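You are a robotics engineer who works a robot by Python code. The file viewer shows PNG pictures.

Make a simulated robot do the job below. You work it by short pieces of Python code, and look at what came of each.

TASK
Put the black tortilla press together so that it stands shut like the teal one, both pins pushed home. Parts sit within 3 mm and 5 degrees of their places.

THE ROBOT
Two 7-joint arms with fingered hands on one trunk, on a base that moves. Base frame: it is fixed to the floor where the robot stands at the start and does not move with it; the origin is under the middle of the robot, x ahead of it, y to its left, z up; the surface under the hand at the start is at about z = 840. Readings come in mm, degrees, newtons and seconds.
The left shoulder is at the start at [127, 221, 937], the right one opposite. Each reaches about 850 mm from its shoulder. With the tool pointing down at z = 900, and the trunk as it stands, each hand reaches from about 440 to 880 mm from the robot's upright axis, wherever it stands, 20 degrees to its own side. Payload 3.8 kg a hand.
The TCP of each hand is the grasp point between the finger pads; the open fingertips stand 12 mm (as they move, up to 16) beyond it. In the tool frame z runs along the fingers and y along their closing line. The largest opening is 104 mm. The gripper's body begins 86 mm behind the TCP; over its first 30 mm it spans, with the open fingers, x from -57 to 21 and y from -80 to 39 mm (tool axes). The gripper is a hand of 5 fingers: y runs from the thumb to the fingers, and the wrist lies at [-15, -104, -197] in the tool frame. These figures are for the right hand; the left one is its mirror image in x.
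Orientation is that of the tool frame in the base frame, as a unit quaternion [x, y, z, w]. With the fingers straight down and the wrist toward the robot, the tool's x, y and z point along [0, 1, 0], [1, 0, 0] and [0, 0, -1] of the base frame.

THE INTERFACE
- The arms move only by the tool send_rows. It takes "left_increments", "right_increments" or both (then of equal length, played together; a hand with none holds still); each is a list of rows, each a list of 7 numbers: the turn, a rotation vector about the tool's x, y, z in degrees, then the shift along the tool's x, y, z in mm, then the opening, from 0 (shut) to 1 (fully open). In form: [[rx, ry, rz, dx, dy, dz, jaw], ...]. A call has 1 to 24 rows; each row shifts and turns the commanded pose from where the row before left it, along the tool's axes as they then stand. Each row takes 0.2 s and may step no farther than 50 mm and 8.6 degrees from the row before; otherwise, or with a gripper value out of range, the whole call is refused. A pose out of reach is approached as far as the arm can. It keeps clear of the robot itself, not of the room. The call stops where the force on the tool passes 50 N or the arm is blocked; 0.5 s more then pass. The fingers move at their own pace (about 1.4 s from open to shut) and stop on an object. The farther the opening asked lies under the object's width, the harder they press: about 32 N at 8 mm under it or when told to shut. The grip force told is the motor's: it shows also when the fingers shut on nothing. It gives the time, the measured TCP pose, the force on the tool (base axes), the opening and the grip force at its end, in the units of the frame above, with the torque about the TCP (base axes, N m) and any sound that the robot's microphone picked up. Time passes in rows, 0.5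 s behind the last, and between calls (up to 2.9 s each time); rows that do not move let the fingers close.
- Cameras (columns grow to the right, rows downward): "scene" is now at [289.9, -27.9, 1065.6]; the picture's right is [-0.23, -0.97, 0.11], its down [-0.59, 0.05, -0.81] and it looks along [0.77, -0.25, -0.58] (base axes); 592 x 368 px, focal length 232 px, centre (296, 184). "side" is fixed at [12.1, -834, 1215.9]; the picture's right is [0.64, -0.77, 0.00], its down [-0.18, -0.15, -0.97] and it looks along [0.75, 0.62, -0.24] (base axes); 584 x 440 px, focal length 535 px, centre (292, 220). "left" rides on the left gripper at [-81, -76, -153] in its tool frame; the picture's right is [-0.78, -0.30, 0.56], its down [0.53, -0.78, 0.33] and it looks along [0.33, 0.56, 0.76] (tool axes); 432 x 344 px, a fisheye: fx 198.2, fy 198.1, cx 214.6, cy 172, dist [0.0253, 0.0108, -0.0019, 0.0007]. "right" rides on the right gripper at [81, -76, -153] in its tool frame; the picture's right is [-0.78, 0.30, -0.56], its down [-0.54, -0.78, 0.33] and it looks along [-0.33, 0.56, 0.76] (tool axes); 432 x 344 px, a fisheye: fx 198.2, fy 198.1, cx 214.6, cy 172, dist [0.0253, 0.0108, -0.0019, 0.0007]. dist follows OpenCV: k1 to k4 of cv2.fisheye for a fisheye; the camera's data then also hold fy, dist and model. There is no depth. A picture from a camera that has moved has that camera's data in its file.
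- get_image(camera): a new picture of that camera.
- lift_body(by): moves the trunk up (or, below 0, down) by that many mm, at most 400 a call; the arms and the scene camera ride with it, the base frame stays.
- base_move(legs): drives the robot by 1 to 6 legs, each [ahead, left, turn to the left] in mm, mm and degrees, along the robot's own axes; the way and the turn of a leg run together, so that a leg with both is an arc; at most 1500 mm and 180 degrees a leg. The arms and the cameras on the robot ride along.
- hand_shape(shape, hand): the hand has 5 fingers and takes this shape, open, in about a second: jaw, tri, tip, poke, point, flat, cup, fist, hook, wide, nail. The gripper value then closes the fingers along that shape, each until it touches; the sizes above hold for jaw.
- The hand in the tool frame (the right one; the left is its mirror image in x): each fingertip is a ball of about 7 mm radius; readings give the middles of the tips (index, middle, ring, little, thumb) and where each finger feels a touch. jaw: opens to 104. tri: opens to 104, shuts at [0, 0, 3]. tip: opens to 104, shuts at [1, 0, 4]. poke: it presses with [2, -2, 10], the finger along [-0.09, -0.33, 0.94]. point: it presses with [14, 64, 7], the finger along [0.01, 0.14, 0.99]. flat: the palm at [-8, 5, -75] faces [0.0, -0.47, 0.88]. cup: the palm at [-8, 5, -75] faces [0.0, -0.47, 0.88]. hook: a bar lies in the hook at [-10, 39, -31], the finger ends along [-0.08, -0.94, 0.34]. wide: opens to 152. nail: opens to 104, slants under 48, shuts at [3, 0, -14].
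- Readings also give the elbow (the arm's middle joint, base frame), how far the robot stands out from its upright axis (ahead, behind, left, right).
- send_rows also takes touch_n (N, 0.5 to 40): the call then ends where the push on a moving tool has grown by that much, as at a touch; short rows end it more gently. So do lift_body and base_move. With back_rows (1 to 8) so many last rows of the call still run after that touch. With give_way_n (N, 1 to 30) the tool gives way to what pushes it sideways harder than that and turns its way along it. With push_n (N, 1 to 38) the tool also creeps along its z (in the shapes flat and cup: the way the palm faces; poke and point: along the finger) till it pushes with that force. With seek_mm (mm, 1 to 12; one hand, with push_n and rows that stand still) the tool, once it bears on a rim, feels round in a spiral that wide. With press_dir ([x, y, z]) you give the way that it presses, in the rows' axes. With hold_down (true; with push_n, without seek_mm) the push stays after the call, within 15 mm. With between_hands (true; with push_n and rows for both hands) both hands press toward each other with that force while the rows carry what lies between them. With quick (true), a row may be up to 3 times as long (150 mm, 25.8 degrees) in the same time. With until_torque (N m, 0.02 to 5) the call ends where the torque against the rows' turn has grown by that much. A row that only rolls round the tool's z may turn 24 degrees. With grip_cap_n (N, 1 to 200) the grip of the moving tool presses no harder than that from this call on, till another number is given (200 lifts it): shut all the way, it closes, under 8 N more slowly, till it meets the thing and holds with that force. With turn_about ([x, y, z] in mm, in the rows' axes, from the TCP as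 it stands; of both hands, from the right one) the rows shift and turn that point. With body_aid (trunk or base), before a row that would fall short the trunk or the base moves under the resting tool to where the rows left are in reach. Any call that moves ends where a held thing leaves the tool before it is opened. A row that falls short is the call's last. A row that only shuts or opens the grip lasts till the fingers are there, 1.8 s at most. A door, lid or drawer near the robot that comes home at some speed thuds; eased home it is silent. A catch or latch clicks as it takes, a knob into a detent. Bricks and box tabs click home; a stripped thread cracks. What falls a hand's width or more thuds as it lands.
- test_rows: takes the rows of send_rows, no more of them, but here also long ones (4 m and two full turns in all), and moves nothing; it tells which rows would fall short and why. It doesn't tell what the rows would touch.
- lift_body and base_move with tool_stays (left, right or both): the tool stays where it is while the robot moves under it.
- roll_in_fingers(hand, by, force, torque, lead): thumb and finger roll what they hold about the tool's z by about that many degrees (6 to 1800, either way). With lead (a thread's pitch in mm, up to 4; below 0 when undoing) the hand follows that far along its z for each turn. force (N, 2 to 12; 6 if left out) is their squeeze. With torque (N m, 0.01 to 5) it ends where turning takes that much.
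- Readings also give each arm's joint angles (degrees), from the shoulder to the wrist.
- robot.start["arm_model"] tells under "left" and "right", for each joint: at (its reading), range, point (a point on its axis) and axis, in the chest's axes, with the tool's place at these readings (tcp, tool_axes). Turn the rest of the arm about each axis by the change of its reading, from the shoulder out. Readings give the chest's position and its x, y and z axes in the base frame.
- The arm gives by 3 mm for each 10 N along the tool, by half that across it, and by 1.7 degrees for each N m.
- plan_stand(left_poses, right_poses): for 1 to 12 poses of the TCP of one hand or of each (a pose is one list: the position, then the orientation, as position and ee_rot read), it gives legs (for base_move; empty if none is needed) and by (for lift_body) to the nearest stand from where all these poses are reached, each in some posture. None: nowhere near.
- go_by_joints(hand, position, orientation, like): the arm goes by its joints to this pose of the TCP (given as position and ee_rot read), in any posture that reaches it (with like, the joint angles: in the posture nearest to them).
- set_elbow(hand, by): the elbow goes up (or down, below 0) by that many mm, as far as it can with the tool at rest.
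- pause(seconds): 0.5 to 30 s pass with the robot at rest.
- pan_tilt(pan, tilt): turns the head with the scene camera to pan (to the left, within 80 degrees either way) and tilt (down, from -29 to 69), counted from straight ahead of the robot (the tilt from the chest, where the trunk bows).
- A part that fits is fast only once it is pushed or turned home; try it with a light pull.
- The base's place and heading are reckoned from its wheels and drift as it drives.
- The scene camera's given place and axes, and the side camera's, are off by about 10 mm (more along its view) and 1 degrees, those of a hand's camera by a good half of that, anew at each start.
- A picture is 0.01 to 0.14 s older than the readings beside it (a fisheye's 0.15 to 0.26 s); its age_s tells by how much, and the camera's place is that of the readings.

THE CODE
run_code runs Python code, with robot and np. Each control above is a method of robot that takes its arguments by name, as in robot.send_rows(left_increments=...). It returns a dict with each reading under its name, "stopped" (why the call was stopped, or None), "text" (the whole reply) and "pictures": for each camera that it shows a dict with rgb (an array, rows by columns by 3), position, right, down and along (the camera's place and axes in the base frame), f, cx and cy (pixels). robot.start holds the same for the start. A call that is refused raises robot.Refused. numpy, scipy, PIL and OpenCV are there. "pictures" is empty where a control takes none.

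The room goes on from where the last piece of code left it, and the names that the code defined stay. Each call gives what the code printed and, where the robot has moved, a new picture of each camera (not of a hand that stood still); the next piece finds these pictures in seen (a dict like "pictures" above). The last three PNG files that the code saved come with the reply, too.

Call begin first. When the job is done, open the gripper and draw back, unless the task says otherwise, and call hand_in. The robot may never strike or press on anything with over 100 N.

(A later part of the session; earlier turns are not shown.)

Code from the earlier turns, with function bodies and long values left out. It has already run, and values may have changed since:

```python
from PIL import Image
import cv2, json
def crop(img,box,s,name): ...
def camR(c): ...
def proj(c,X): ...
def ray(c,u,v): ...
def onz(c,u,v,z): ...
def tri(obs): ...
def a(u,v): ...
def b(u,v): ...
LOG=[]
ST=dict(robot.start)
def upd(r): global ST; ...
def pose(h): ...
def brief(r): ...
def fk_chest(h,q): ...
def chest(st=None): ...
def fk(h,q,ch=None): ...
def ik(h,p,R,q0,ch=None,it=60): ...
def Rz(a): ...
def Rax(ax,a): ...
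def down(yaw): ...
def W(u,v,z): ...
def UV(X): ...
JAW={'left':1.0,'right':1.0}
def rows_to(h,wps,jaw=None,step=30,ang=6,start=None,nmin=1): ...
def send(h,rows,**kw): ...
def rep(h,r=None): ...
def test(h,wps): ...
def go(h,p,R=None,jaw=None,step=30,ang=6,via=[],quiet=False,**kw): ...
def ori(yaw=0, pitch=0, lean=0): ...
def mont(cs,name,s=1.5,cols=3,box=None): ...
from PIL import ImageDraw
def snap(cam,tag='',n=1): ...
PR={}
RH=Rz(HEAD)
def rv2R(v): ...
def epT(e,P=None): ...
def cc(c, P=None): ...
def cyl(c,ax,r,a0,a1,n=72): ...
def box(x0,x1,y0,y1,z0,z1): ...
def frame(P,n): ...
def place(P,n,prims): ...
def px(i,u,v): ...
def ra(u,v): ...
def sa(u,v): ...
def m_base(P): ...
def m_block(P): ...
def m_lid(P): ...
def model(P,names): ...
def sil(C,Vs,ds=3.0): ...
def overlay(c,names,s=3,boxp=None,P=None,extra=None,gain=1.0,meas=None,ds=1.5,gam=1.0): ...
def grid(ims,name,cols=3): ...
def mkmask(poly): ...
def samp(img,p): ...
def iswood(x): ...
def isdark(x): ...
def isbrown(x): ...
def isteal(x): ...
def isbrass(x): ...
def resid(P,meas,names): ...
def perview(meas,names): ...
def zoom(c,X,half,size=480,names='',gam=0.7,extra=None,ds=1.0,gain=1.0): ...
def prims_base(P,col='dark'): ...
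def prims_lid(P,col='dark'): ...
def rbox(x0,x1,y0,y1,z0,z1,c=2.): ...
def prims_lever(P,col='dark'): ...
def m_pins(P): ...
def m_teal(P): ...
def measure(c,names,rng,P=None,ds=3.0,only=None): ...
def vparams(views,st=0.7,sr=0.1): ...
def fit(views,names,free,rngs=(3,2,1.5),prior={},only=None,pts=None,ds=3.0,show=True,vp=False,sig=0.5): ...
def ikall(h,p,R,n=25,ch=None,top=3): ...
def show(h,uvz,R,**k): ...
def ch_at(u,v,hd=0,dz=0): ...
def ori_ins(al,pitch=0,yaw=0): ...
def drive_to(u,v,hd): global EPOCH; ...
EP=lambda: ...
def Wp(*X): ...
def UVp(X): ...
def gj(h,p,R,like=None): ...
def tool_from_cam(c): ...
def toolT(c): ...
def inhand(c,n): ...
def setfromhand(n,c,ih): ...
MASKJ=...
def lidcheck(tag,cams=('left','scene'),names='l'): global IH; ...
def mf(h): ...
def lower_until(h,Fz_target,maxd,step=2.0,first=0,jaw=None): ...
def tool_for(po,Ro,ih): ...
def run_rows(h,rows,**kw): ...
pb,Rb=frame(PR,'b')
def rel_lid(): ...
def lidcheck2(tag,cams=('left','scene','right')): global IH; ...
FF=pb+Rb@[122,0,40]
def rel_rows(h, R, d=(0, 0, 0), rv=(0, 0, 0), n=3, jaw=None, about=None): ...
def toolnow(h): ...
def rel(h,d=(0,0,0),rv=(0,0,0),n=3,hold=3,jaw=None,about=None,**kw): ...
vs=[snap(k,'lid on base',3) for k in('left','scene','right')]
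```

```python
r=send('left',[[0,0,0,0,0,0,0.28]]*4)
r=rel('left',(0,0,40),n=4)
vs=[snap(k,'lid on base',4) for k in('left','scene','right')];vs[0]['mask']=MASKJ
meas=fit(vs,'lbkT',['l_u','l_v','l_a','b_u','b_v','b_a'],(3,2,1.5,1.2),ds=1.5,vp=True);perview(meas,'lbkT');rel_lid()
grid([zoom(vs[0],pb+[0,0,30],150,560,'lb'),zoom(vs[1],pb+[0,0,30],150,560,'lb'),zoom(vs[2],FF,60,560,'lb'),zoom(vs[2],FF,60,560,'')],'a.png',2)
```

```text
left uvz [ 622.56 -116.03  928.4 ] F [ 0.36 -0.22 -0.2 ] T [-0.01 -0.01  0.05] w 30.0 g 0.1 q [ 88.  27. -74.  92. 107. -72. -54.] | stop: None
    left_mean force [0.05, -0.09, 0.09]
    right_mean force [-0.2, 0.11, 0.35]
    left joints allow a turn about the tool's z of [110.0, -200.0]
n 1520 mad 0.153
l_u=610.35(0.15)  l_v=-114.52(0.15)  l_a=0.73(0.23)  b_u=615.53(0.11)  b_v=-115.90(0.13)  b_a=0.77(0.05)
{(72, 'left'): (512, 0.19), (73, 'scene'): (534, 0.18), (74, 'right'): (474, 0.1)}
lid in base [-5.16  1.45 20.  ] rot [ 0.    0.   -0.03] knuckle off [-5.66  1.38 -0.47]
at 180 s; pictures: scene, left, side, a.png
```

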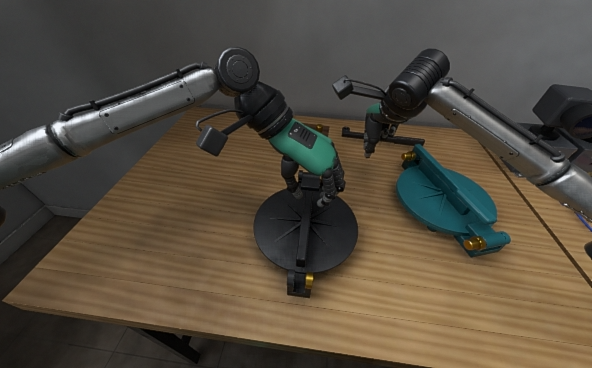

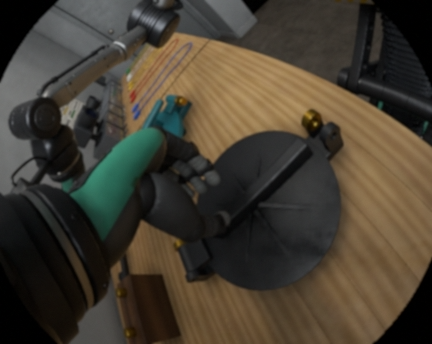

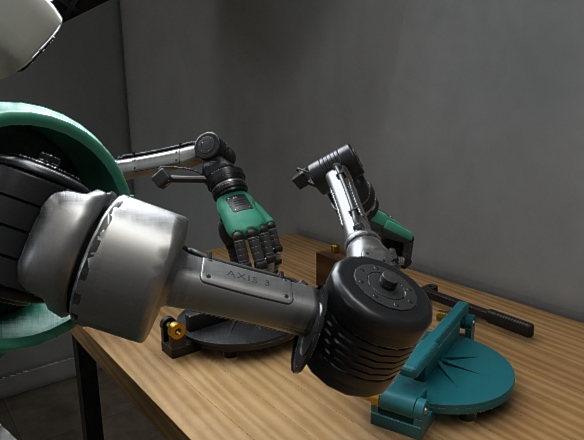

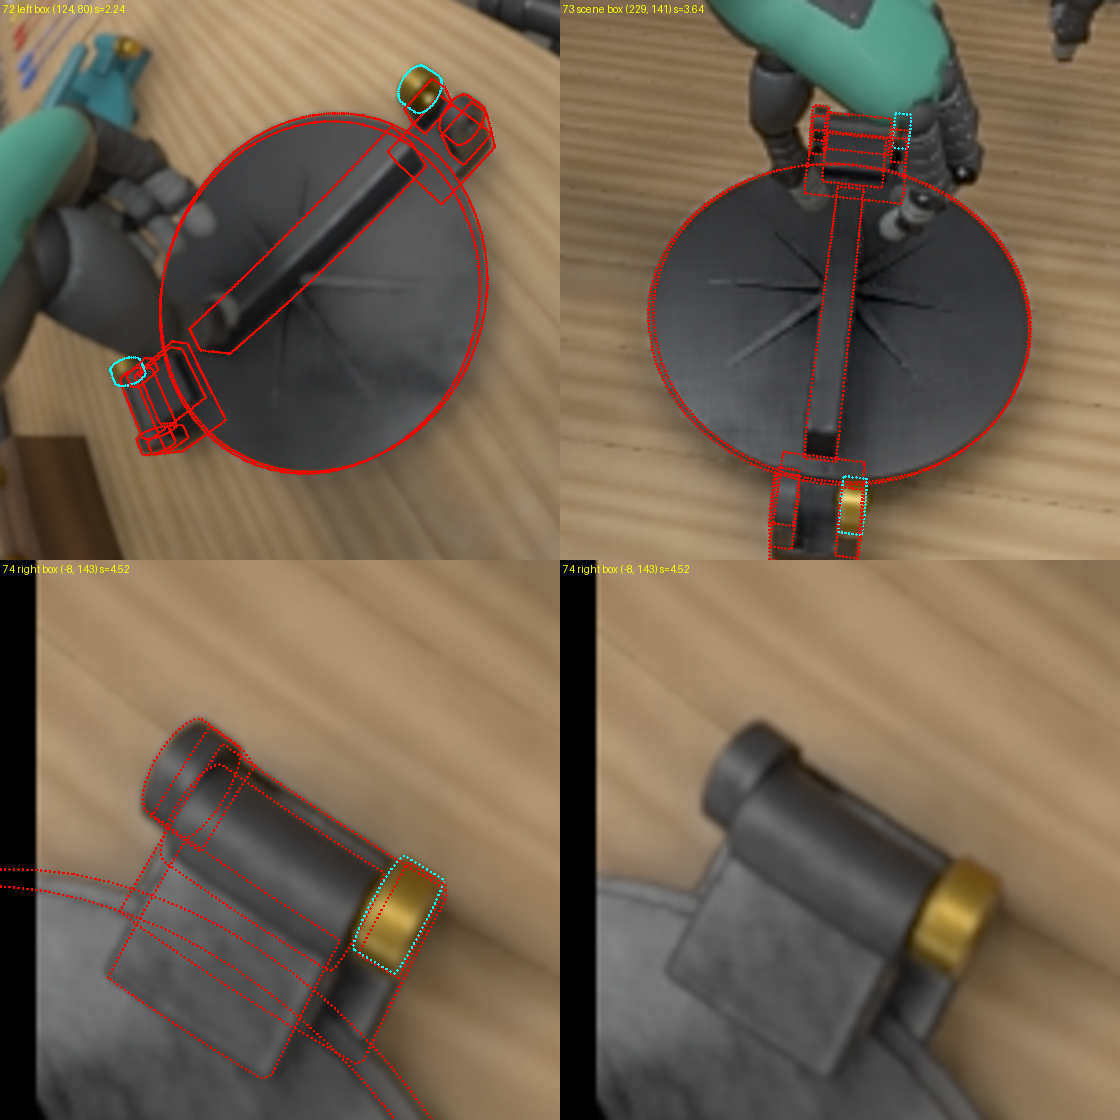

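```python
upd(robot.hand_shape(shape='tri',hand='left'));JAW['left']=0.3
pl,Rl=frame(PR,'l');gp=pl+Rl@[6,0,26.5]
go('left',Wp(gp+[0,0,20]),ori(PR['l_a']-90),jaw=0.3)
r=go('left',Wp(gp),ori(PR['l_a']-90),step=4,touch_n=3)
r=send('left',[[0,0,0,0,0,0,0.0]]*10,grip_cap_n=200);rep('left',r)
def lidon(tag='lid on base',show_=True):
    vs=[snap(k,tag,4) for k in('left','scene','right')];vs[0]['mask']=MASKJ
    meas=fit(vs,'lbkT',['l_u','l_v','l_a','b_u','b_v','b_a'],(3,2,1.5,1.2),ds=1.5,vp=True);rel_lid()
    if show_:grid([zoom(vs[2],FF,50,700,'lb'),zoom(vs[2],FF,50,700,'')],'a.png',2)
    return vs
r=rel('left',(0,0,2.5),n=2)
r=rel('left',(4.5,-1.0,0),n=5)
PR['l_u']+=3
vs=lidon()
```

```text
left uvz [ 616.15 -113.61  908.1 ] F [ 0.41 -0.01  0.  ] T [ 0.01 -0.03  0.  ] w 40.5 g 0.1 q [ 89.  28. -78.  94. 104. -68. -40.] | stop: None
    left joints allow a turn about the tool's z of [110.0, -190.0]
   err [-0.7   0.31  0.4 ] 0.43
left uvz [ 617.68 -113.15  886.6 ] F [-0.44 -0.31  0.5 ] T [ 0.01 -0.03 -0.01] w 31.6 g 0.1 q [ 87.  28. -79.  94. 102. -66. -40.] | stop: None
    left joints allow a turn about the tool's z of [110.0, -190.0]
   err [ 0.83  0.77 -1.1 ] 0.42
left uvz [ 616.28 -113.27  887.9 ] F [ 0.19 -1.29  2.1 ] T [-0.02  0.01 -0.13] w 9.3 g 32.0 q [ 87.  28. -79.  94. 102. -66. -41.] | stop: None
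    left_mean force [0.2, -1.23, 1.75]
    left_touch [[-3.6, 7.3, 4.5], [9.5, 6.8, 4.3], None, None, [-0.3, -9.1, 2.2]]
    right_mean force [-0.05, -0.26, -0.05]
    left joints allow a turn about the tool's z of [110.0, -190.0]
left uvz [ 616.2  -113.39  888.2 ] F [-2.47 -0.88 -2.4 ] T [-0.07  0.03 -0.11] w 8.5 g 32.2 q [ 87.  28. -79.  94. 102. -66. -41.] | stop: None
    left_mean force [-2.93, -0.34, -1.61]
    left_touch [[-3.9, 7.1, 4.3], [9.2, 6.7, 4.4], None, None, [2.0, -9.0, 2.3]]
    right_mean force [0.04, 0.36, -0.04]
    left joints allow a turn about the tool's z of [110.0, -190.0]
left uvz [ 620.71 -115.12  887.9 ] F [-3.91  0.02 -3.4 ] T [-0.1   0.03  0.11] w 7.0 g 31.8 q [ 87.  28. -79.  94. 102. -66. -41.] | stop: None
    left_mean force [-4.48, 0.75, -2.1]
    left_touch [[-11.7, 6.9, 3.7], [9.2, 7.1, 4.3], None, None, [0.2, -9.3, 2.3]]
    right_mean force [-0.25, 0.09, 0.23]
    left joints allow a turn about the tool's z of [110.0, -190.0]
n 1661 mad 0.152
l_u=611.91(0.14)  l_v=-114.88(0.16)  l_a=0.37(0.77)  b_u=615.45(0.11)  b_v=-115.72(0.13)  b_a=0.86(0.05)
lid in base [-3.53  0.89 20.  ] rot [ 0.   0.  -0.5] knuckle off [-4.03 -0.17 -0.47]
at 190 s; pictures: scene, left, side, a.png
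```

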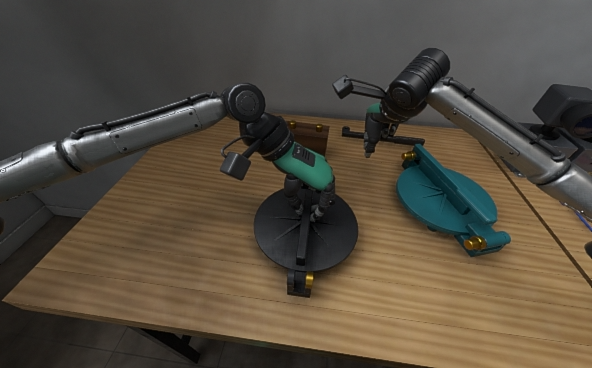

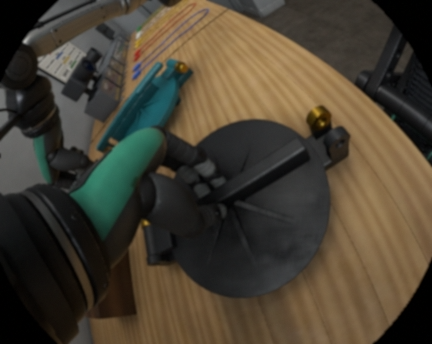

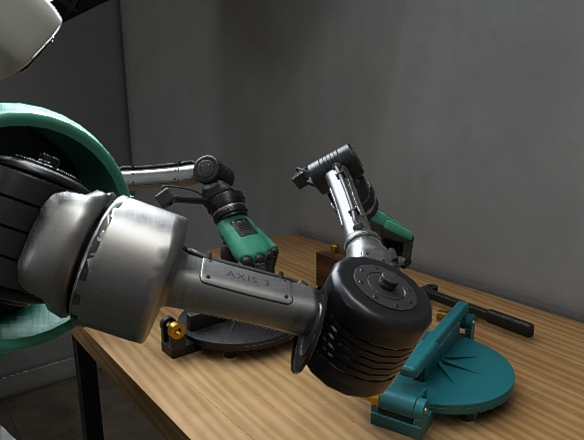

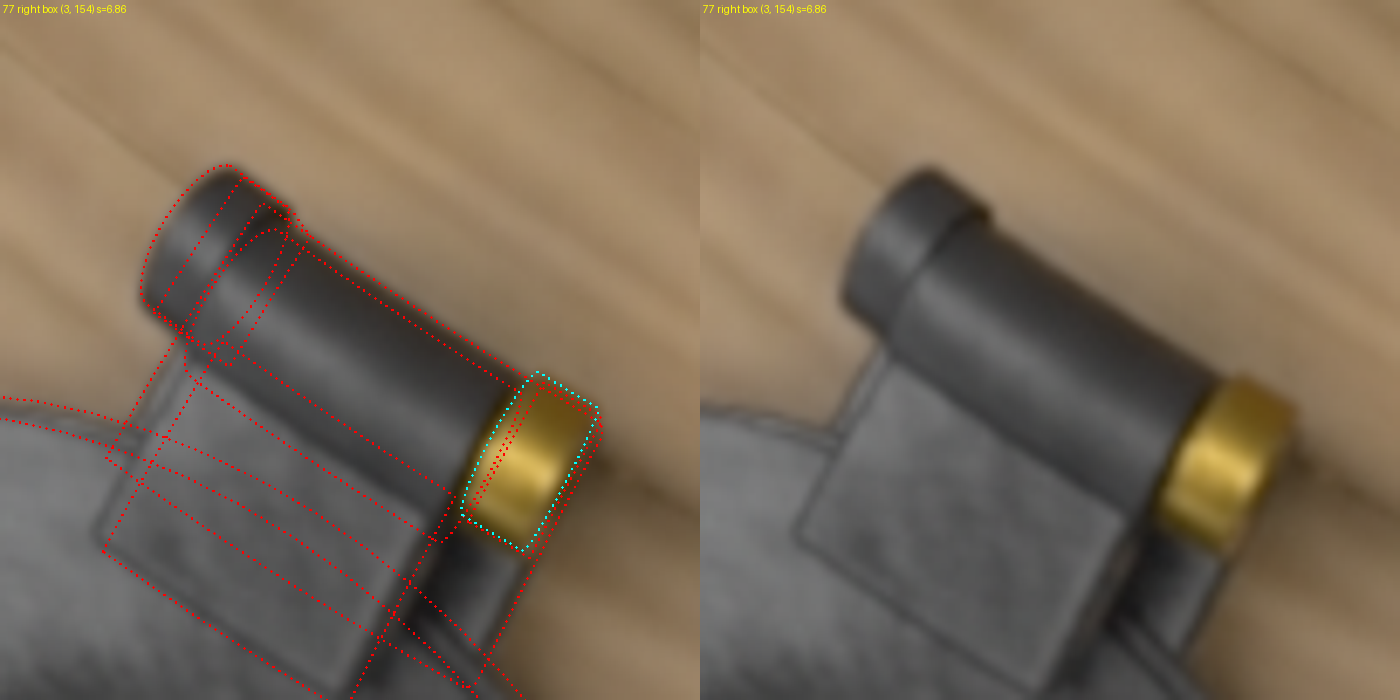

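```python
def rect(c,p,R,xr,yr,z,s=10,gam=0.7,gridmm=None,marks=()):
    xs=np.arange(xr[1],xr[0],-1/s);ys=np.arange(yr[1],yr[0],-1/s)
    Yg,Xg=np.meshgrid(ys,xs);Pt=np.stack([Xg,Yg,np.full_like(Xg,z)],-1).reshape(-1,3)@R.T+p
    q=proj(cc(c),Pt).reshape(*Xg.shape,2).astype(np.float32)
    im=cv2.remap(c['rgbf'],q[...,0],q[...,1],cv2.INTER_CUBIC)
    I=Image.fromarray(np.clip(255*(np.maximum(im,0)/255)**gam,0,255).astype(np.uint8));d=ImageDraw.Draw(I)
    for x in marks:
        y=(xr[1]-x)*s
        for xx in range(0,I.width,14):d.line([xx,y,xx+3,y],fill=(255,0,0))
        d.text((2,y),str(x),fill=(255,255,0))
    return I,im,xs,ys
def lidframe(u,v,z,a,p,r):
    return np.array([u,v,PR['zt']+z]),rv2R([0,0,a])@rv2R([0,p,0])@rv2R([r,0,0])
ims=[]
for cid,lf in[(56,lidframe(614.03,-117.8,50.15,1.73,2.7,0.49)),(59,lidframe(616.57,-114.89,31.36,2.19,-5.44,1.33)),(77,(frame(PR,'b')[0]+[0,0,20],frame(PR,'b')[1]))]:
    I,im,xs,ys=rect(LOG[cid],*lf,(75,140),(-35,35),14,8,marks=(85,111,133));ims.append(I)
    prof=im[:,np.abs(ys)<12,0].mean(1);g=np.gradient(prof)*8
    print(cid,'dark line',[round(xs[i],2) for i in range(1,len(xs)-1) if 78<xs[i]<90 and prof[i]<prof[i-1] and prof[i]<=prof[i+1]],'edges',[(round(xs[i],2),round(g[i],1)) for i in range(1,len(xs)-1) if abs(g[i])>3 and abs(g[i])>abs(g[i-1]) and abs(g[i])>=abs(g[i+1])])
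grid(ims,'a.png')
```

```text
56 dark line [np.float64(88.0), np.float64(85.0)] edges [(np.float64(132.75), np.float32(-52.1)), (np.float64(123.75), np.float32(10.3)), (np.float64(119.38), np.float32(-7.3)), (np.float64(117.0), np.float32(-5.1)), (np.float64(112.88), np.float32(-6.0)), (np.float64(111.25), np.float32(28.7)), (np.float64(87.25), np.float32(3.1)), (np.float64(85.62), np.float32(-15.0)), (np.float64(84.25), np.float32(21.6)), (np.float64(75.5), np.float32(-3.6))]
59 dark line [np.float64(87.88), np.float64(84.0), np.float64(80.88)] edges [(np.float64(139.75), np.float32(3.3)), (np.float64(132.88), np.float32(-56.3)), (np.float64(124.25), np.float32(9.8)), (np.float64(119.75), np.float32(-6.5)), (np.float64(116.62), np.float32(-5.9)), (np.float64(112.62), np.float32(-5.8)), (np.float64(110.75), np.float32(18.5)), (np.float64(85.25), np.float32(-15.4))]
77 dark line [np.float64(89.5), np.float64(85.62), np.float64(82.38)] edges [(np.float64(135.38), np.float32(-4.8)), (np.float64(131.25), np.float32(-34.0)), (np.float64(120.88), np.float32(9.3)), (np.float64(116.12), np.float32(-6.1)), (np.float64(110.5), np.float32(-4.9)), (np.float64(108.5), np.float32(20.1)), (np.float64(84.62), np.float32(3.6)), (np.float64(83.12), np.float32(-10.8)), (np.float64(81.5), np.float32(13.0))]
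at 190 s; pictures: a.png
```

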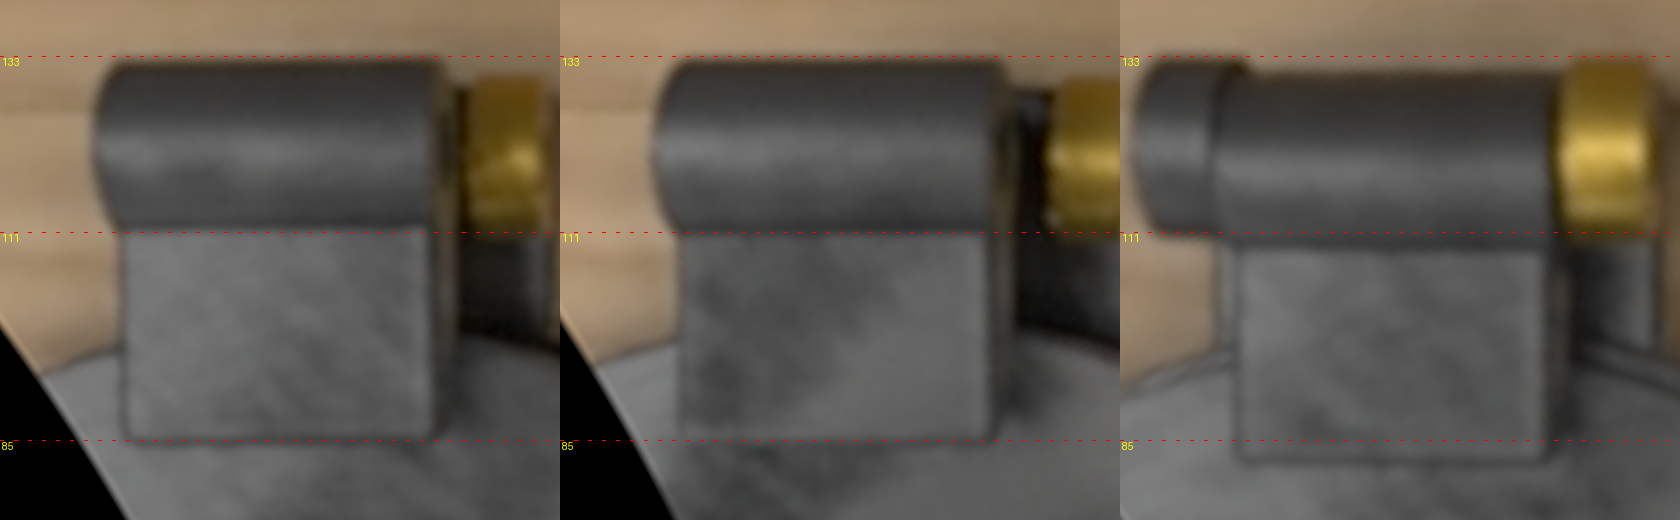

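```python
def hinge_check(c=None,name='a.png'):
    if c is None:
        c=snap('right','hinge',4);fit([c],'bkT',[],(2,1.5,1.2),ds=1.0,vp=True,show=False,only=['b.f','k','T','b.disc'])
    pb,Rb=frame(PR,'b')
    I,im,xs,ys=rect(c,pb+[0,0,20],Rb,(75,140),(-40,40),14,12,marks=(85,111,133));I.save(name)
    for lo,hi in((-13,-3),(5,15),(25,31),(-29,-23)):
        prof=im[:,(ys>lo)&(ys<hi),0 if lo>-20 else 2].mean(1);g=np.gradient(prof)*12
        print((lo,hi),[(float(round(xs[i],2)),float(round(g[i],0))) for i in range(1,len(xs)-1) if abs(g[i])>8 and abs(g[i])>abs(g[i-1]) and abs(g[i])>=abs(g[i+1])])
    return c
r=rel('left',(2.3,0,0),n=4)
c=hinge_check()
```

```text
left uvz [ 623.01 -114.9   887.3 ] F [-4.8   0.33 -0.7 ] T [-0.05  0.02  0.09] w 6.9 g 32.3 q [ 87.  27. -79.  93. 102. -66. -41.] | stop: None
    left_mean force [-3.5, -0.02, -1.78]
    left_touch [[-14.1, 5.5, 3.9], [9.1, 6.0, 4.3], None, None, [0.8, -10.3, 1.8]]
    right_mean force [-0.02, 0.23, -0.01]
    left joints allow a turn about the tool's z of [110.0, -190.0]
(-13, -3) [(132.25, -34.0), (123.0, 9.0), (122.75, 9.0), (110.67, 18.0), (85.17, -13.0), (83.5, 11.0)]
(5, 15) [(132.42, -43.0), (123.25, 12.0), (119.0, -9.0), (118.25, -8.0), (110.92, 24.0), (85.5, -11.0), (83.92, 18.0)]
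(25, 31) [(133.0, -46.0), (124.17, 12.0), (123.58, 12.0), (119.92, -10.0), (119.67, -11.0), (119.42, -11.0), (110.33, 47.0), (95.58, -14.0), (93.67, 8.0), (93.42, 8.0)]
(-29, -23) [(133.08, -19.0), (123.08, 19.0), (122.83, 19.0), (120.0, -17.0), (115.33, 10.0), (113.17, -15.0), (112.92, -16.0), (110.17, 10.0), (109.92, 9.0), (95.5, 14.0)]
at 192 s; pictures: scene, side, a.png
```

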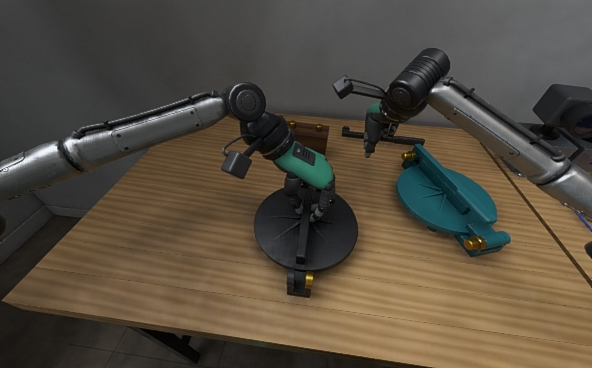

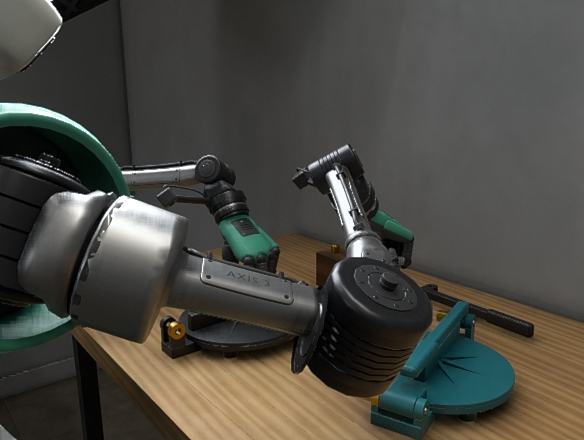

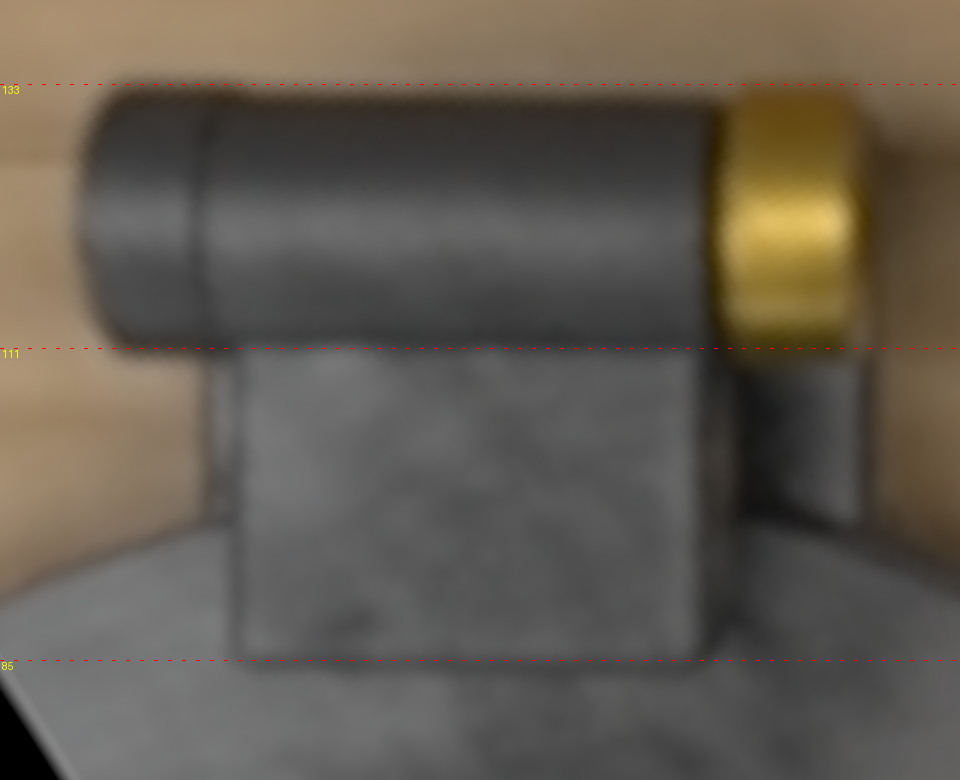

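```python
r=rel('left',(0.3,0,0),n=2)
r=send('left',[[0,0,0,0,0,0,0.3]]*5)
r=rel('left',(0,0,50),n=4)
c=hinge_check()
PR.update(l_u=PR['b_u'],l_v=PR['b_v']+0.5,l_a=PR['b_a'])
vs=lidon(show_=False)
grid([rect(vs[1],*frame(PR,'b'),(-140,140),(-110,110),50,3)[0],rect(vs[0],*frame(PR,'b'),(-140,140),(-110,110),50,3)[0]],'b.png')
```

```text
left uvz [ 622.92 -114.51  887.3 ] F [-5.08  0.67 -1.4 ] T [-0.09  0.03  0.  ] w 8.3 g 32.7 q [ 87.  27. -79.  93. 102. -67. -41.] | stop: None
    left_mean force [-4.03, 0.78, -1.36]
    left_touch [[-5.5, 7.4, 4.0], [9.3, 6.9, 4.2], None, None, [0.4, -8.6, 1.3]]
    right_mean force [-0.06, 0.0, -0.14]
    left joints allow a turn about the tool's z of [110.0, -190.0]
left uvz [ 624.74 -114.81  938.7 ] F [0.07 0.12 0.5 ] T [-0.01  0.05  0.  ] w 31.9 g 0.1 q [ 91.  26. -75.  92. 105. -71. -39.] | stop: None
    left_mean force [0.07, 0.25, 0.06]
    right_mean force [-0.08, 0.14, 0.04]
    left joints allow a turn about the tool's z of [110.0, -190.0]
(-13, -3) [(133.0, -37.0), (111.33, 14.0), (86.0, -11.0)]
(5, 15) [(133.25, -46.0), (123.92, 11.0), (123.75, 11.0), (119.75, -9.0), (111.75, 23.0), (86.33, -11.0), (84.75, 16.0)]
(25, 31) [(133.25, -46.0), (124.42, 12.0), (124.25, 12.0), (119.58, -11.0), (119.42, -11.0), (110.58, 47.0), (96.58, -14.0), (96.25, -14.0)]
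(-29, -23) [(133.33, -20.0), (123.17, 19.0), (120.33, -17.0), (115.58, 9.0), (113.33, -15.0), (96.33, 12.0)]
n 1646 mad 0.162
l_u=615.60(0.11)  l_v=-113.76(0.15)  l_a=0.51(0.36)  b_u=615.56(0.12)  b_v=-115.81(0.13)  b_a=0.60(0.05)
lid in base [ 0.06  2.05 20.  ] rot [ 0.    0.   -0.09] knuckle off [-0.44  1.86 -0.47]
at 197 s; pictures: scene, left, side, a.png, b.png
```

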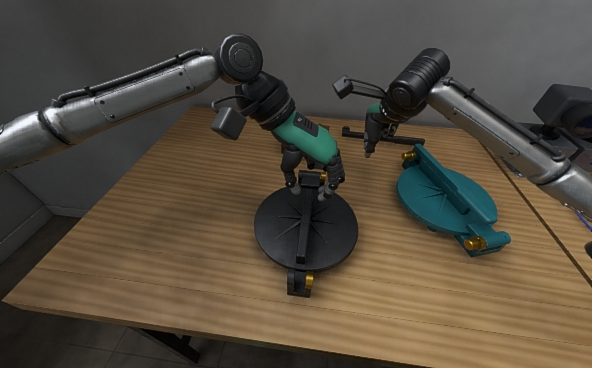

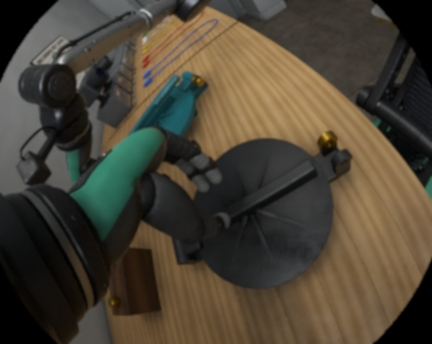

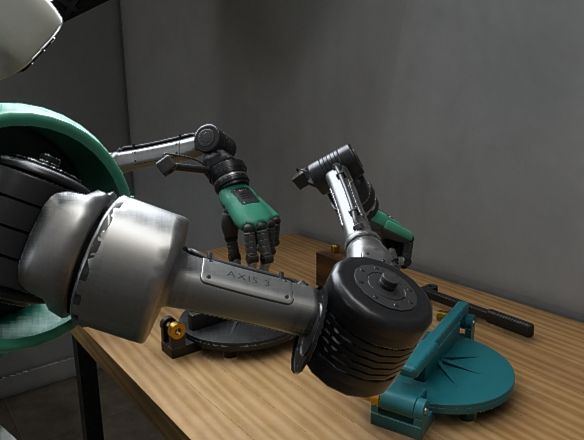

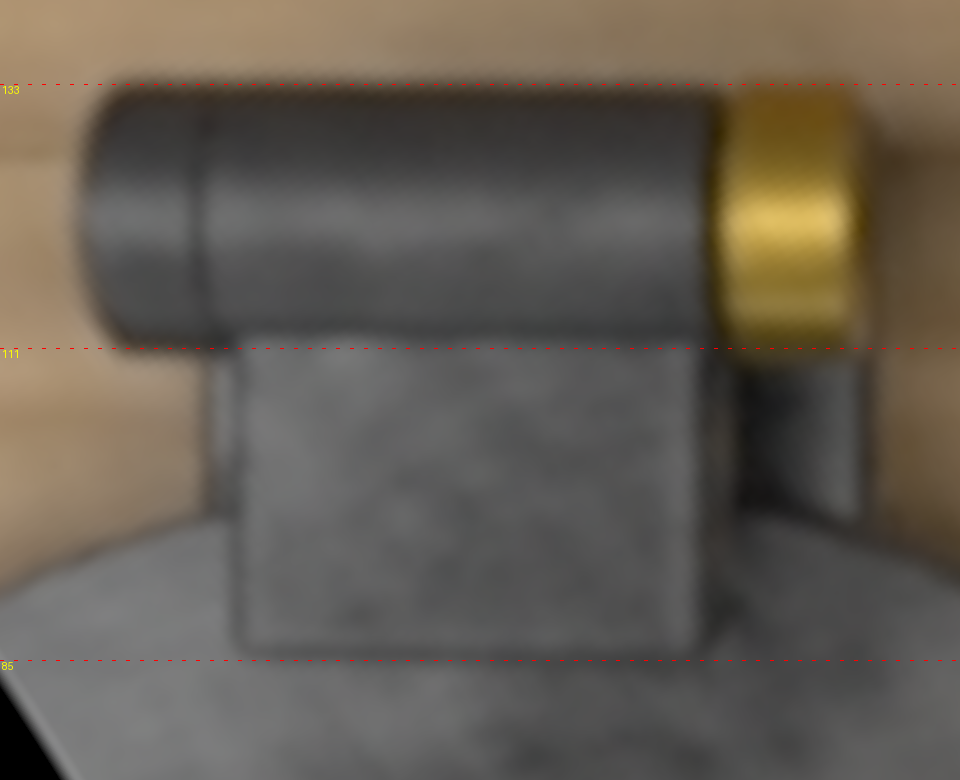

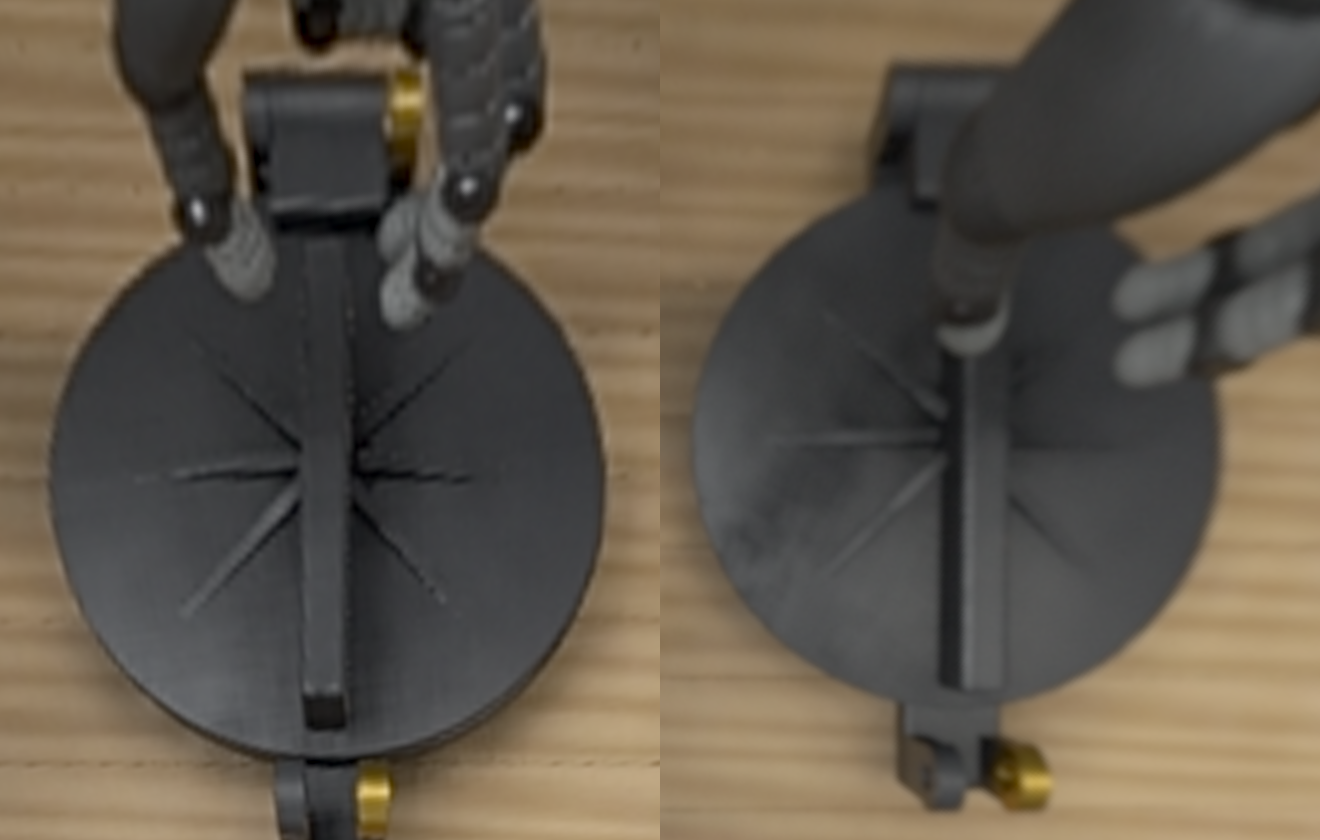

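```python
go('left',Wp(680,130,980),ori(-20,0,0),via=[(Wp(625,-60,980),ori(-80))])
HB=np.array([0.5,0,3.5])   # middle between the finger balls in tool frame
def pinpick_pose(i,yaw,dz=0,hh=9.5):
    R=ori(yaw,0,-45);Rt=RH.T@R
    return np.array([PR['p%d_u'%i],PR['p%d_v'%i],PR['zt']+PR['k_h']+hh+dz])-Rt@HB,R
p,R=pinpick_pose(2,70,45)
wps=[(Wp(800,-235,990),ori(0,0,0)),(Wp(830,-170,1000),ori(40,0,-25)),(Wp(p),R)]
print(test('right',wps+[(Wp(p-[0,0,45]),R)]).split('\n')[0])
go('right',*wps[-1],via=wps[:-1],jaw=0.32)
upd(robot.pause(seconds=0.6));print(UV(ST['right_elbow']),ST['right_fingertips'])
vs=[snap(k,'over pin',4) for k in('right','left','scene')]
meas=fit(vs,'lbkp',[],(3,2,1.5,1.2),ds=1.5,vp=True);perview(meas,'lbkp')
PP=np.array([873,-118,915])
grid([overlay(vs[0],'kp',2,gam=0.7),zoom(vs[1],PP,100,688,'kp')],'a.png',2)
```

```text
left uvz [680.96 130.22 981.1 ] F [ 0.91 -0.4   0.2 ] T [ 0.02 -0.03  0.01] w 31.9 g 0.1 q [ 99.  58. -77. 103.  83. -65.  14.] | stop: None
    left joints allow a turn about the tool's z of [110.0, -170.0]
   err [ 0.48 -0.31  1.1 ] 0.17
every row is in reach
right uvz [ 873.43 -115.79  967.8 ] F [1.07 0.25 0.7 ] T [0.02 0.   0.02] w 33.8 g 0.1 q [ 83.  32. -67.  87.  41. -58. -18.] | stop: None
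    right joints allow a turn about the tool's z of [160.0, -80.0]
   err [1.57 1.28 0.27] 0.16
[ 542.4  -439.65 1052.1 ] [[-0.1, 23.4, 3.9], [-9.0, -3.0, -47.0], [-25.0, -6.9, -54.9], [-37.1, -7.6, -61.9], [-0.6, -25.4, 3.0]]
n 1219 mad 0.172

{(83, 'right'): (379, 0.17), (84, 'left'): (442, 0.19), (85, 'scene'): (398, 0.16)}
at 205 s; pictures: scene, right, left, side, a.png
```

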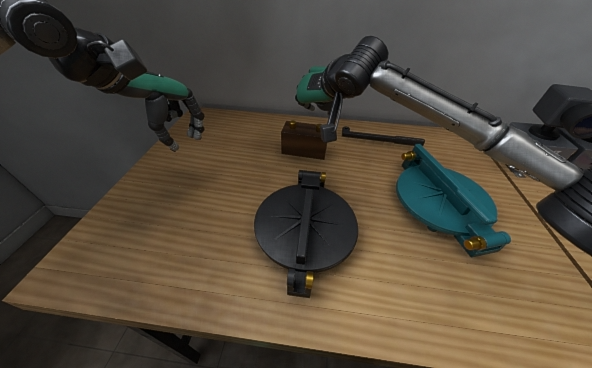

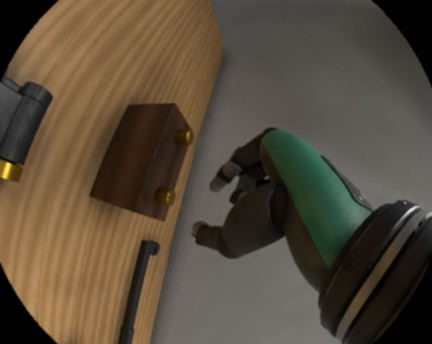

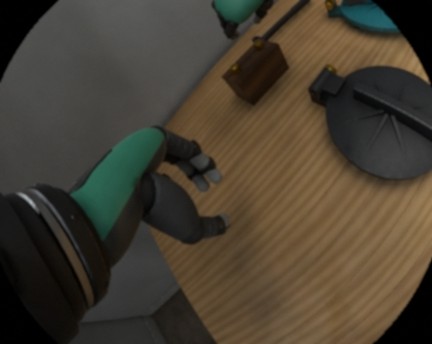

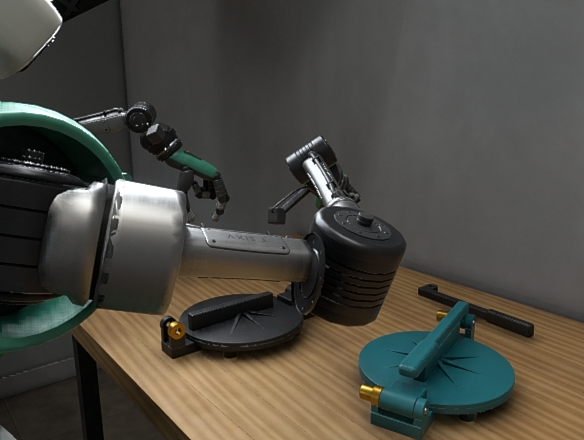

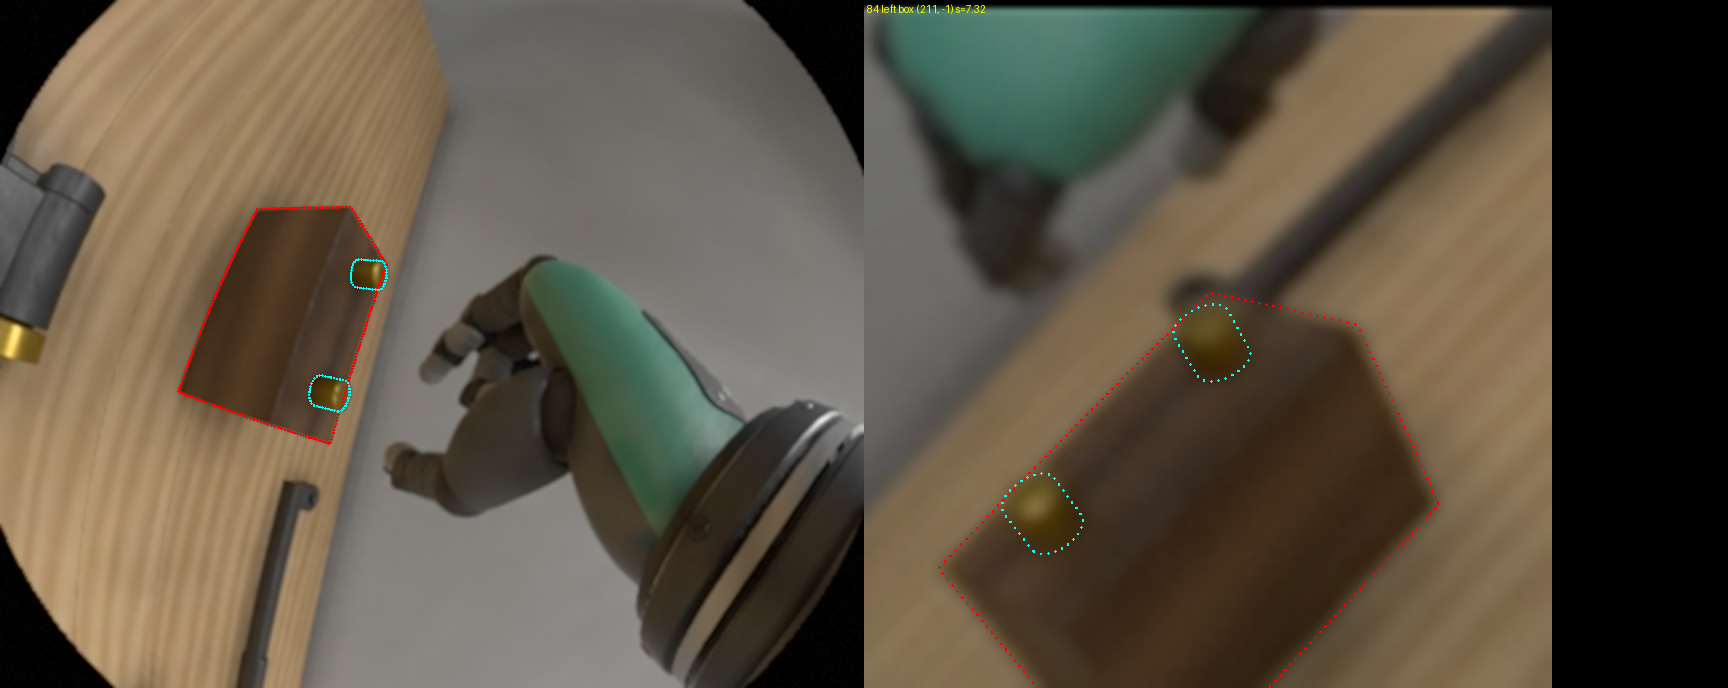

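```python
def goto_cam(h,c,p,Rbase,via=[],step=8,ang=4,jaw=None,hold=2,**kw):
    wps=[(np.array(a),RH.T@b) for a,b in via+[(p,Rbase)]]
    rows=rows_to(h,wps,jaw=jaw,step=step,ang=ang,start=toolT(c));rows+=[[0,0,0,0,0,0,rows[-1][6]]]*hold
    return run_rows(h,rows,**kw)
def look(h='right',tag='',names='lbkp',n=4,free=[],mask=None,only=None):
    c=snap(h,tag,n)
    if mask is not None:c['mask']=mask
    m=fit([c],names,free,(3,2,1.5,1.2),ds=1.5,vp=True,show=False,only=only);perview(m,names);return c
p,R=pinpick_pose(2,70,0)
r=goto_cam('right',vs[0],p,R,via=[(p+[0,0,15],R)],step=6,touch_n=3)
c=look('right','at pin');pt,Rt=toolT(c);print('balls mid',pt+Rt@HB,'want',p+RH.T@R@HB)
tips=np.array(ST['right_fingertips'])[[0,4]];print(tips)
cl=snap('left','at pin',4)
grid([zoom(c,PP,60,600,'p',extra=pt+tips@Rt.T),zoom(cl,PP,60,600,'p',extra=pt+tips@Rt.T)],'a.png',2)
```

```text
right uvz [ 871.79 -115.35  920.  ] F [-0.78 -0.18 -0.6 ] T [-0.04 -0.01  0.01] w 33.8 g 0.0 q [ 79.  32. -68.  87.  37. -54. -16.] | stop: None
    left_mean force [0.15, 0.24, -0.48]
    right_mean force [0.05, 0.32, 0.07]
    right joints allow a turn about the tool's z of [150.0, -90.0]
{(86, 'right'): (361, 0.18)}
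balls mid [ 872.3  -118.55  919.12] want [ 873.35 -118.34  919.71]
[[ -0.1  23.4   3.9]
 [ -0.6 -25.4   3. ]]
at 207 s; pictures: scene, right, side, a.png
```

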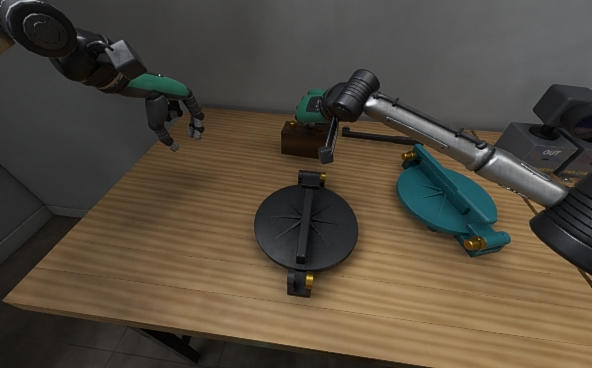

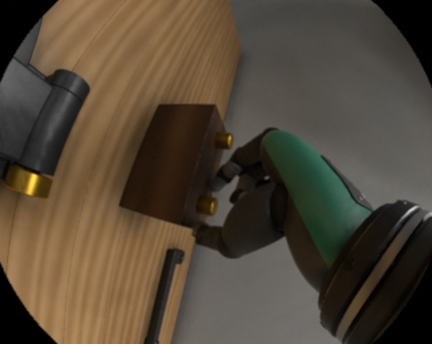

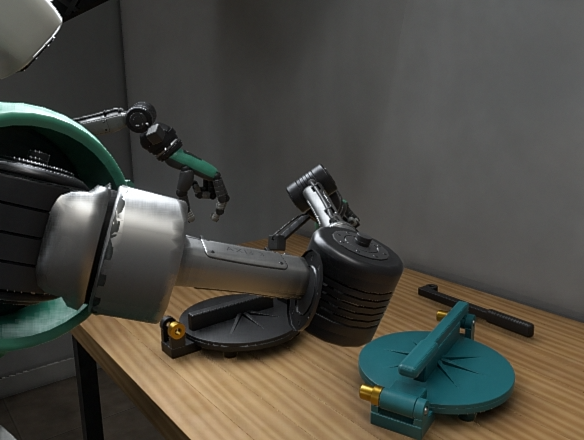

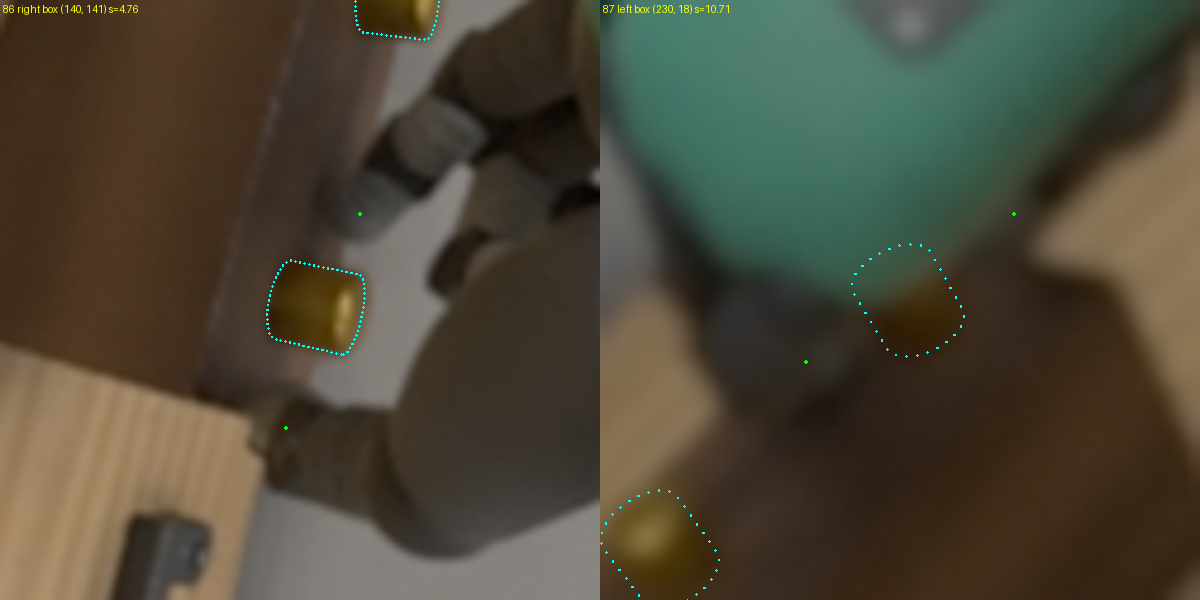

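```python
r=rel('right',(0.9,0,0),n=2,hold=1)
r=send('right',[[0,0,0,0,0,0,0.0]]*10,grip_cap_n=15);rep('right',r);print(r['right_fingertips'])
c=look('right','pin gripped',free=['p2_u','p2_v']);print(PR['p2_u'],PR['p2_v'])
cgp=c
if 10<ST['right_width']<18:
    r=rel('right',(0,0,30),n=10,touch_n=6)
    c2=look('right','pin up',names='lbk')
    grid([zoom(c,PP,70,600,'p'),zoom(c2,PP+[0,0,15],70,600,'')],'a.png',2)
```

```text
right uvz [ 871.78 -117.09  921.5 ] F [-0.08 -0.53  0.1 ] T [0.02 0.   0.02] w 33.8 g 0.0 q [ 79.  32. -68.  86.  37. -54. -16.] | stop: None
    right joints allow a turn about the tool's z of [150.0, -90.0]
right uvz [ 872.83 -116.75  921.7 ] F [ 0.07 -0.29 -0.3 ] T [ 0.01  0.   -0.01] w 14.9 g 6.9 q [ 79.  32. -68.  86.  37. -54. -16.] | stop: None
    left_mean force [-0.09, 0.03, 0.08]
    right_mean force [0.14, -0.03, 0.13]
    right_touch [[1.7, 9.3, 3.6], None, None, None, [1.3, -9.2, 1.5]]
    right joints allow a turn about the tool's z of [150.0, -90.0]
[[0.2, 13.4, 3.7], [-8.6, -1.8, -59.3], [-25.1, -4.5, -65.3], [-36.6, -5.2, -70.9], [0.3, -13.9, 2.5]]
{(88, 'right'): (386, 0.16)}
873.3546092451987 -118.33834825631398
right uvz [ 873.76 -116.33  952.2 ] F [-0.52  0.49 -0.1 ] T [ 0.01 -0.01  0.02] w 14.9 g 6.9 q [ 82.  32. -66.  86.  40. -57. -18.] | stop: None
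    left_mean force [-0.01, 0.35, -0.05]
    right_mean force [-0.04, 0.04, -0.67]
    right_touch [[0.8, 9.0, 3.0], None, None, None, [0.8, -9.2, 1.9]]
    right joints allow a turn about the tool's z of [160.0, -80.0]
{(89, 'right'): (350, 0.15)}
at 214 s; pictures: scene, right, side, a.png
```

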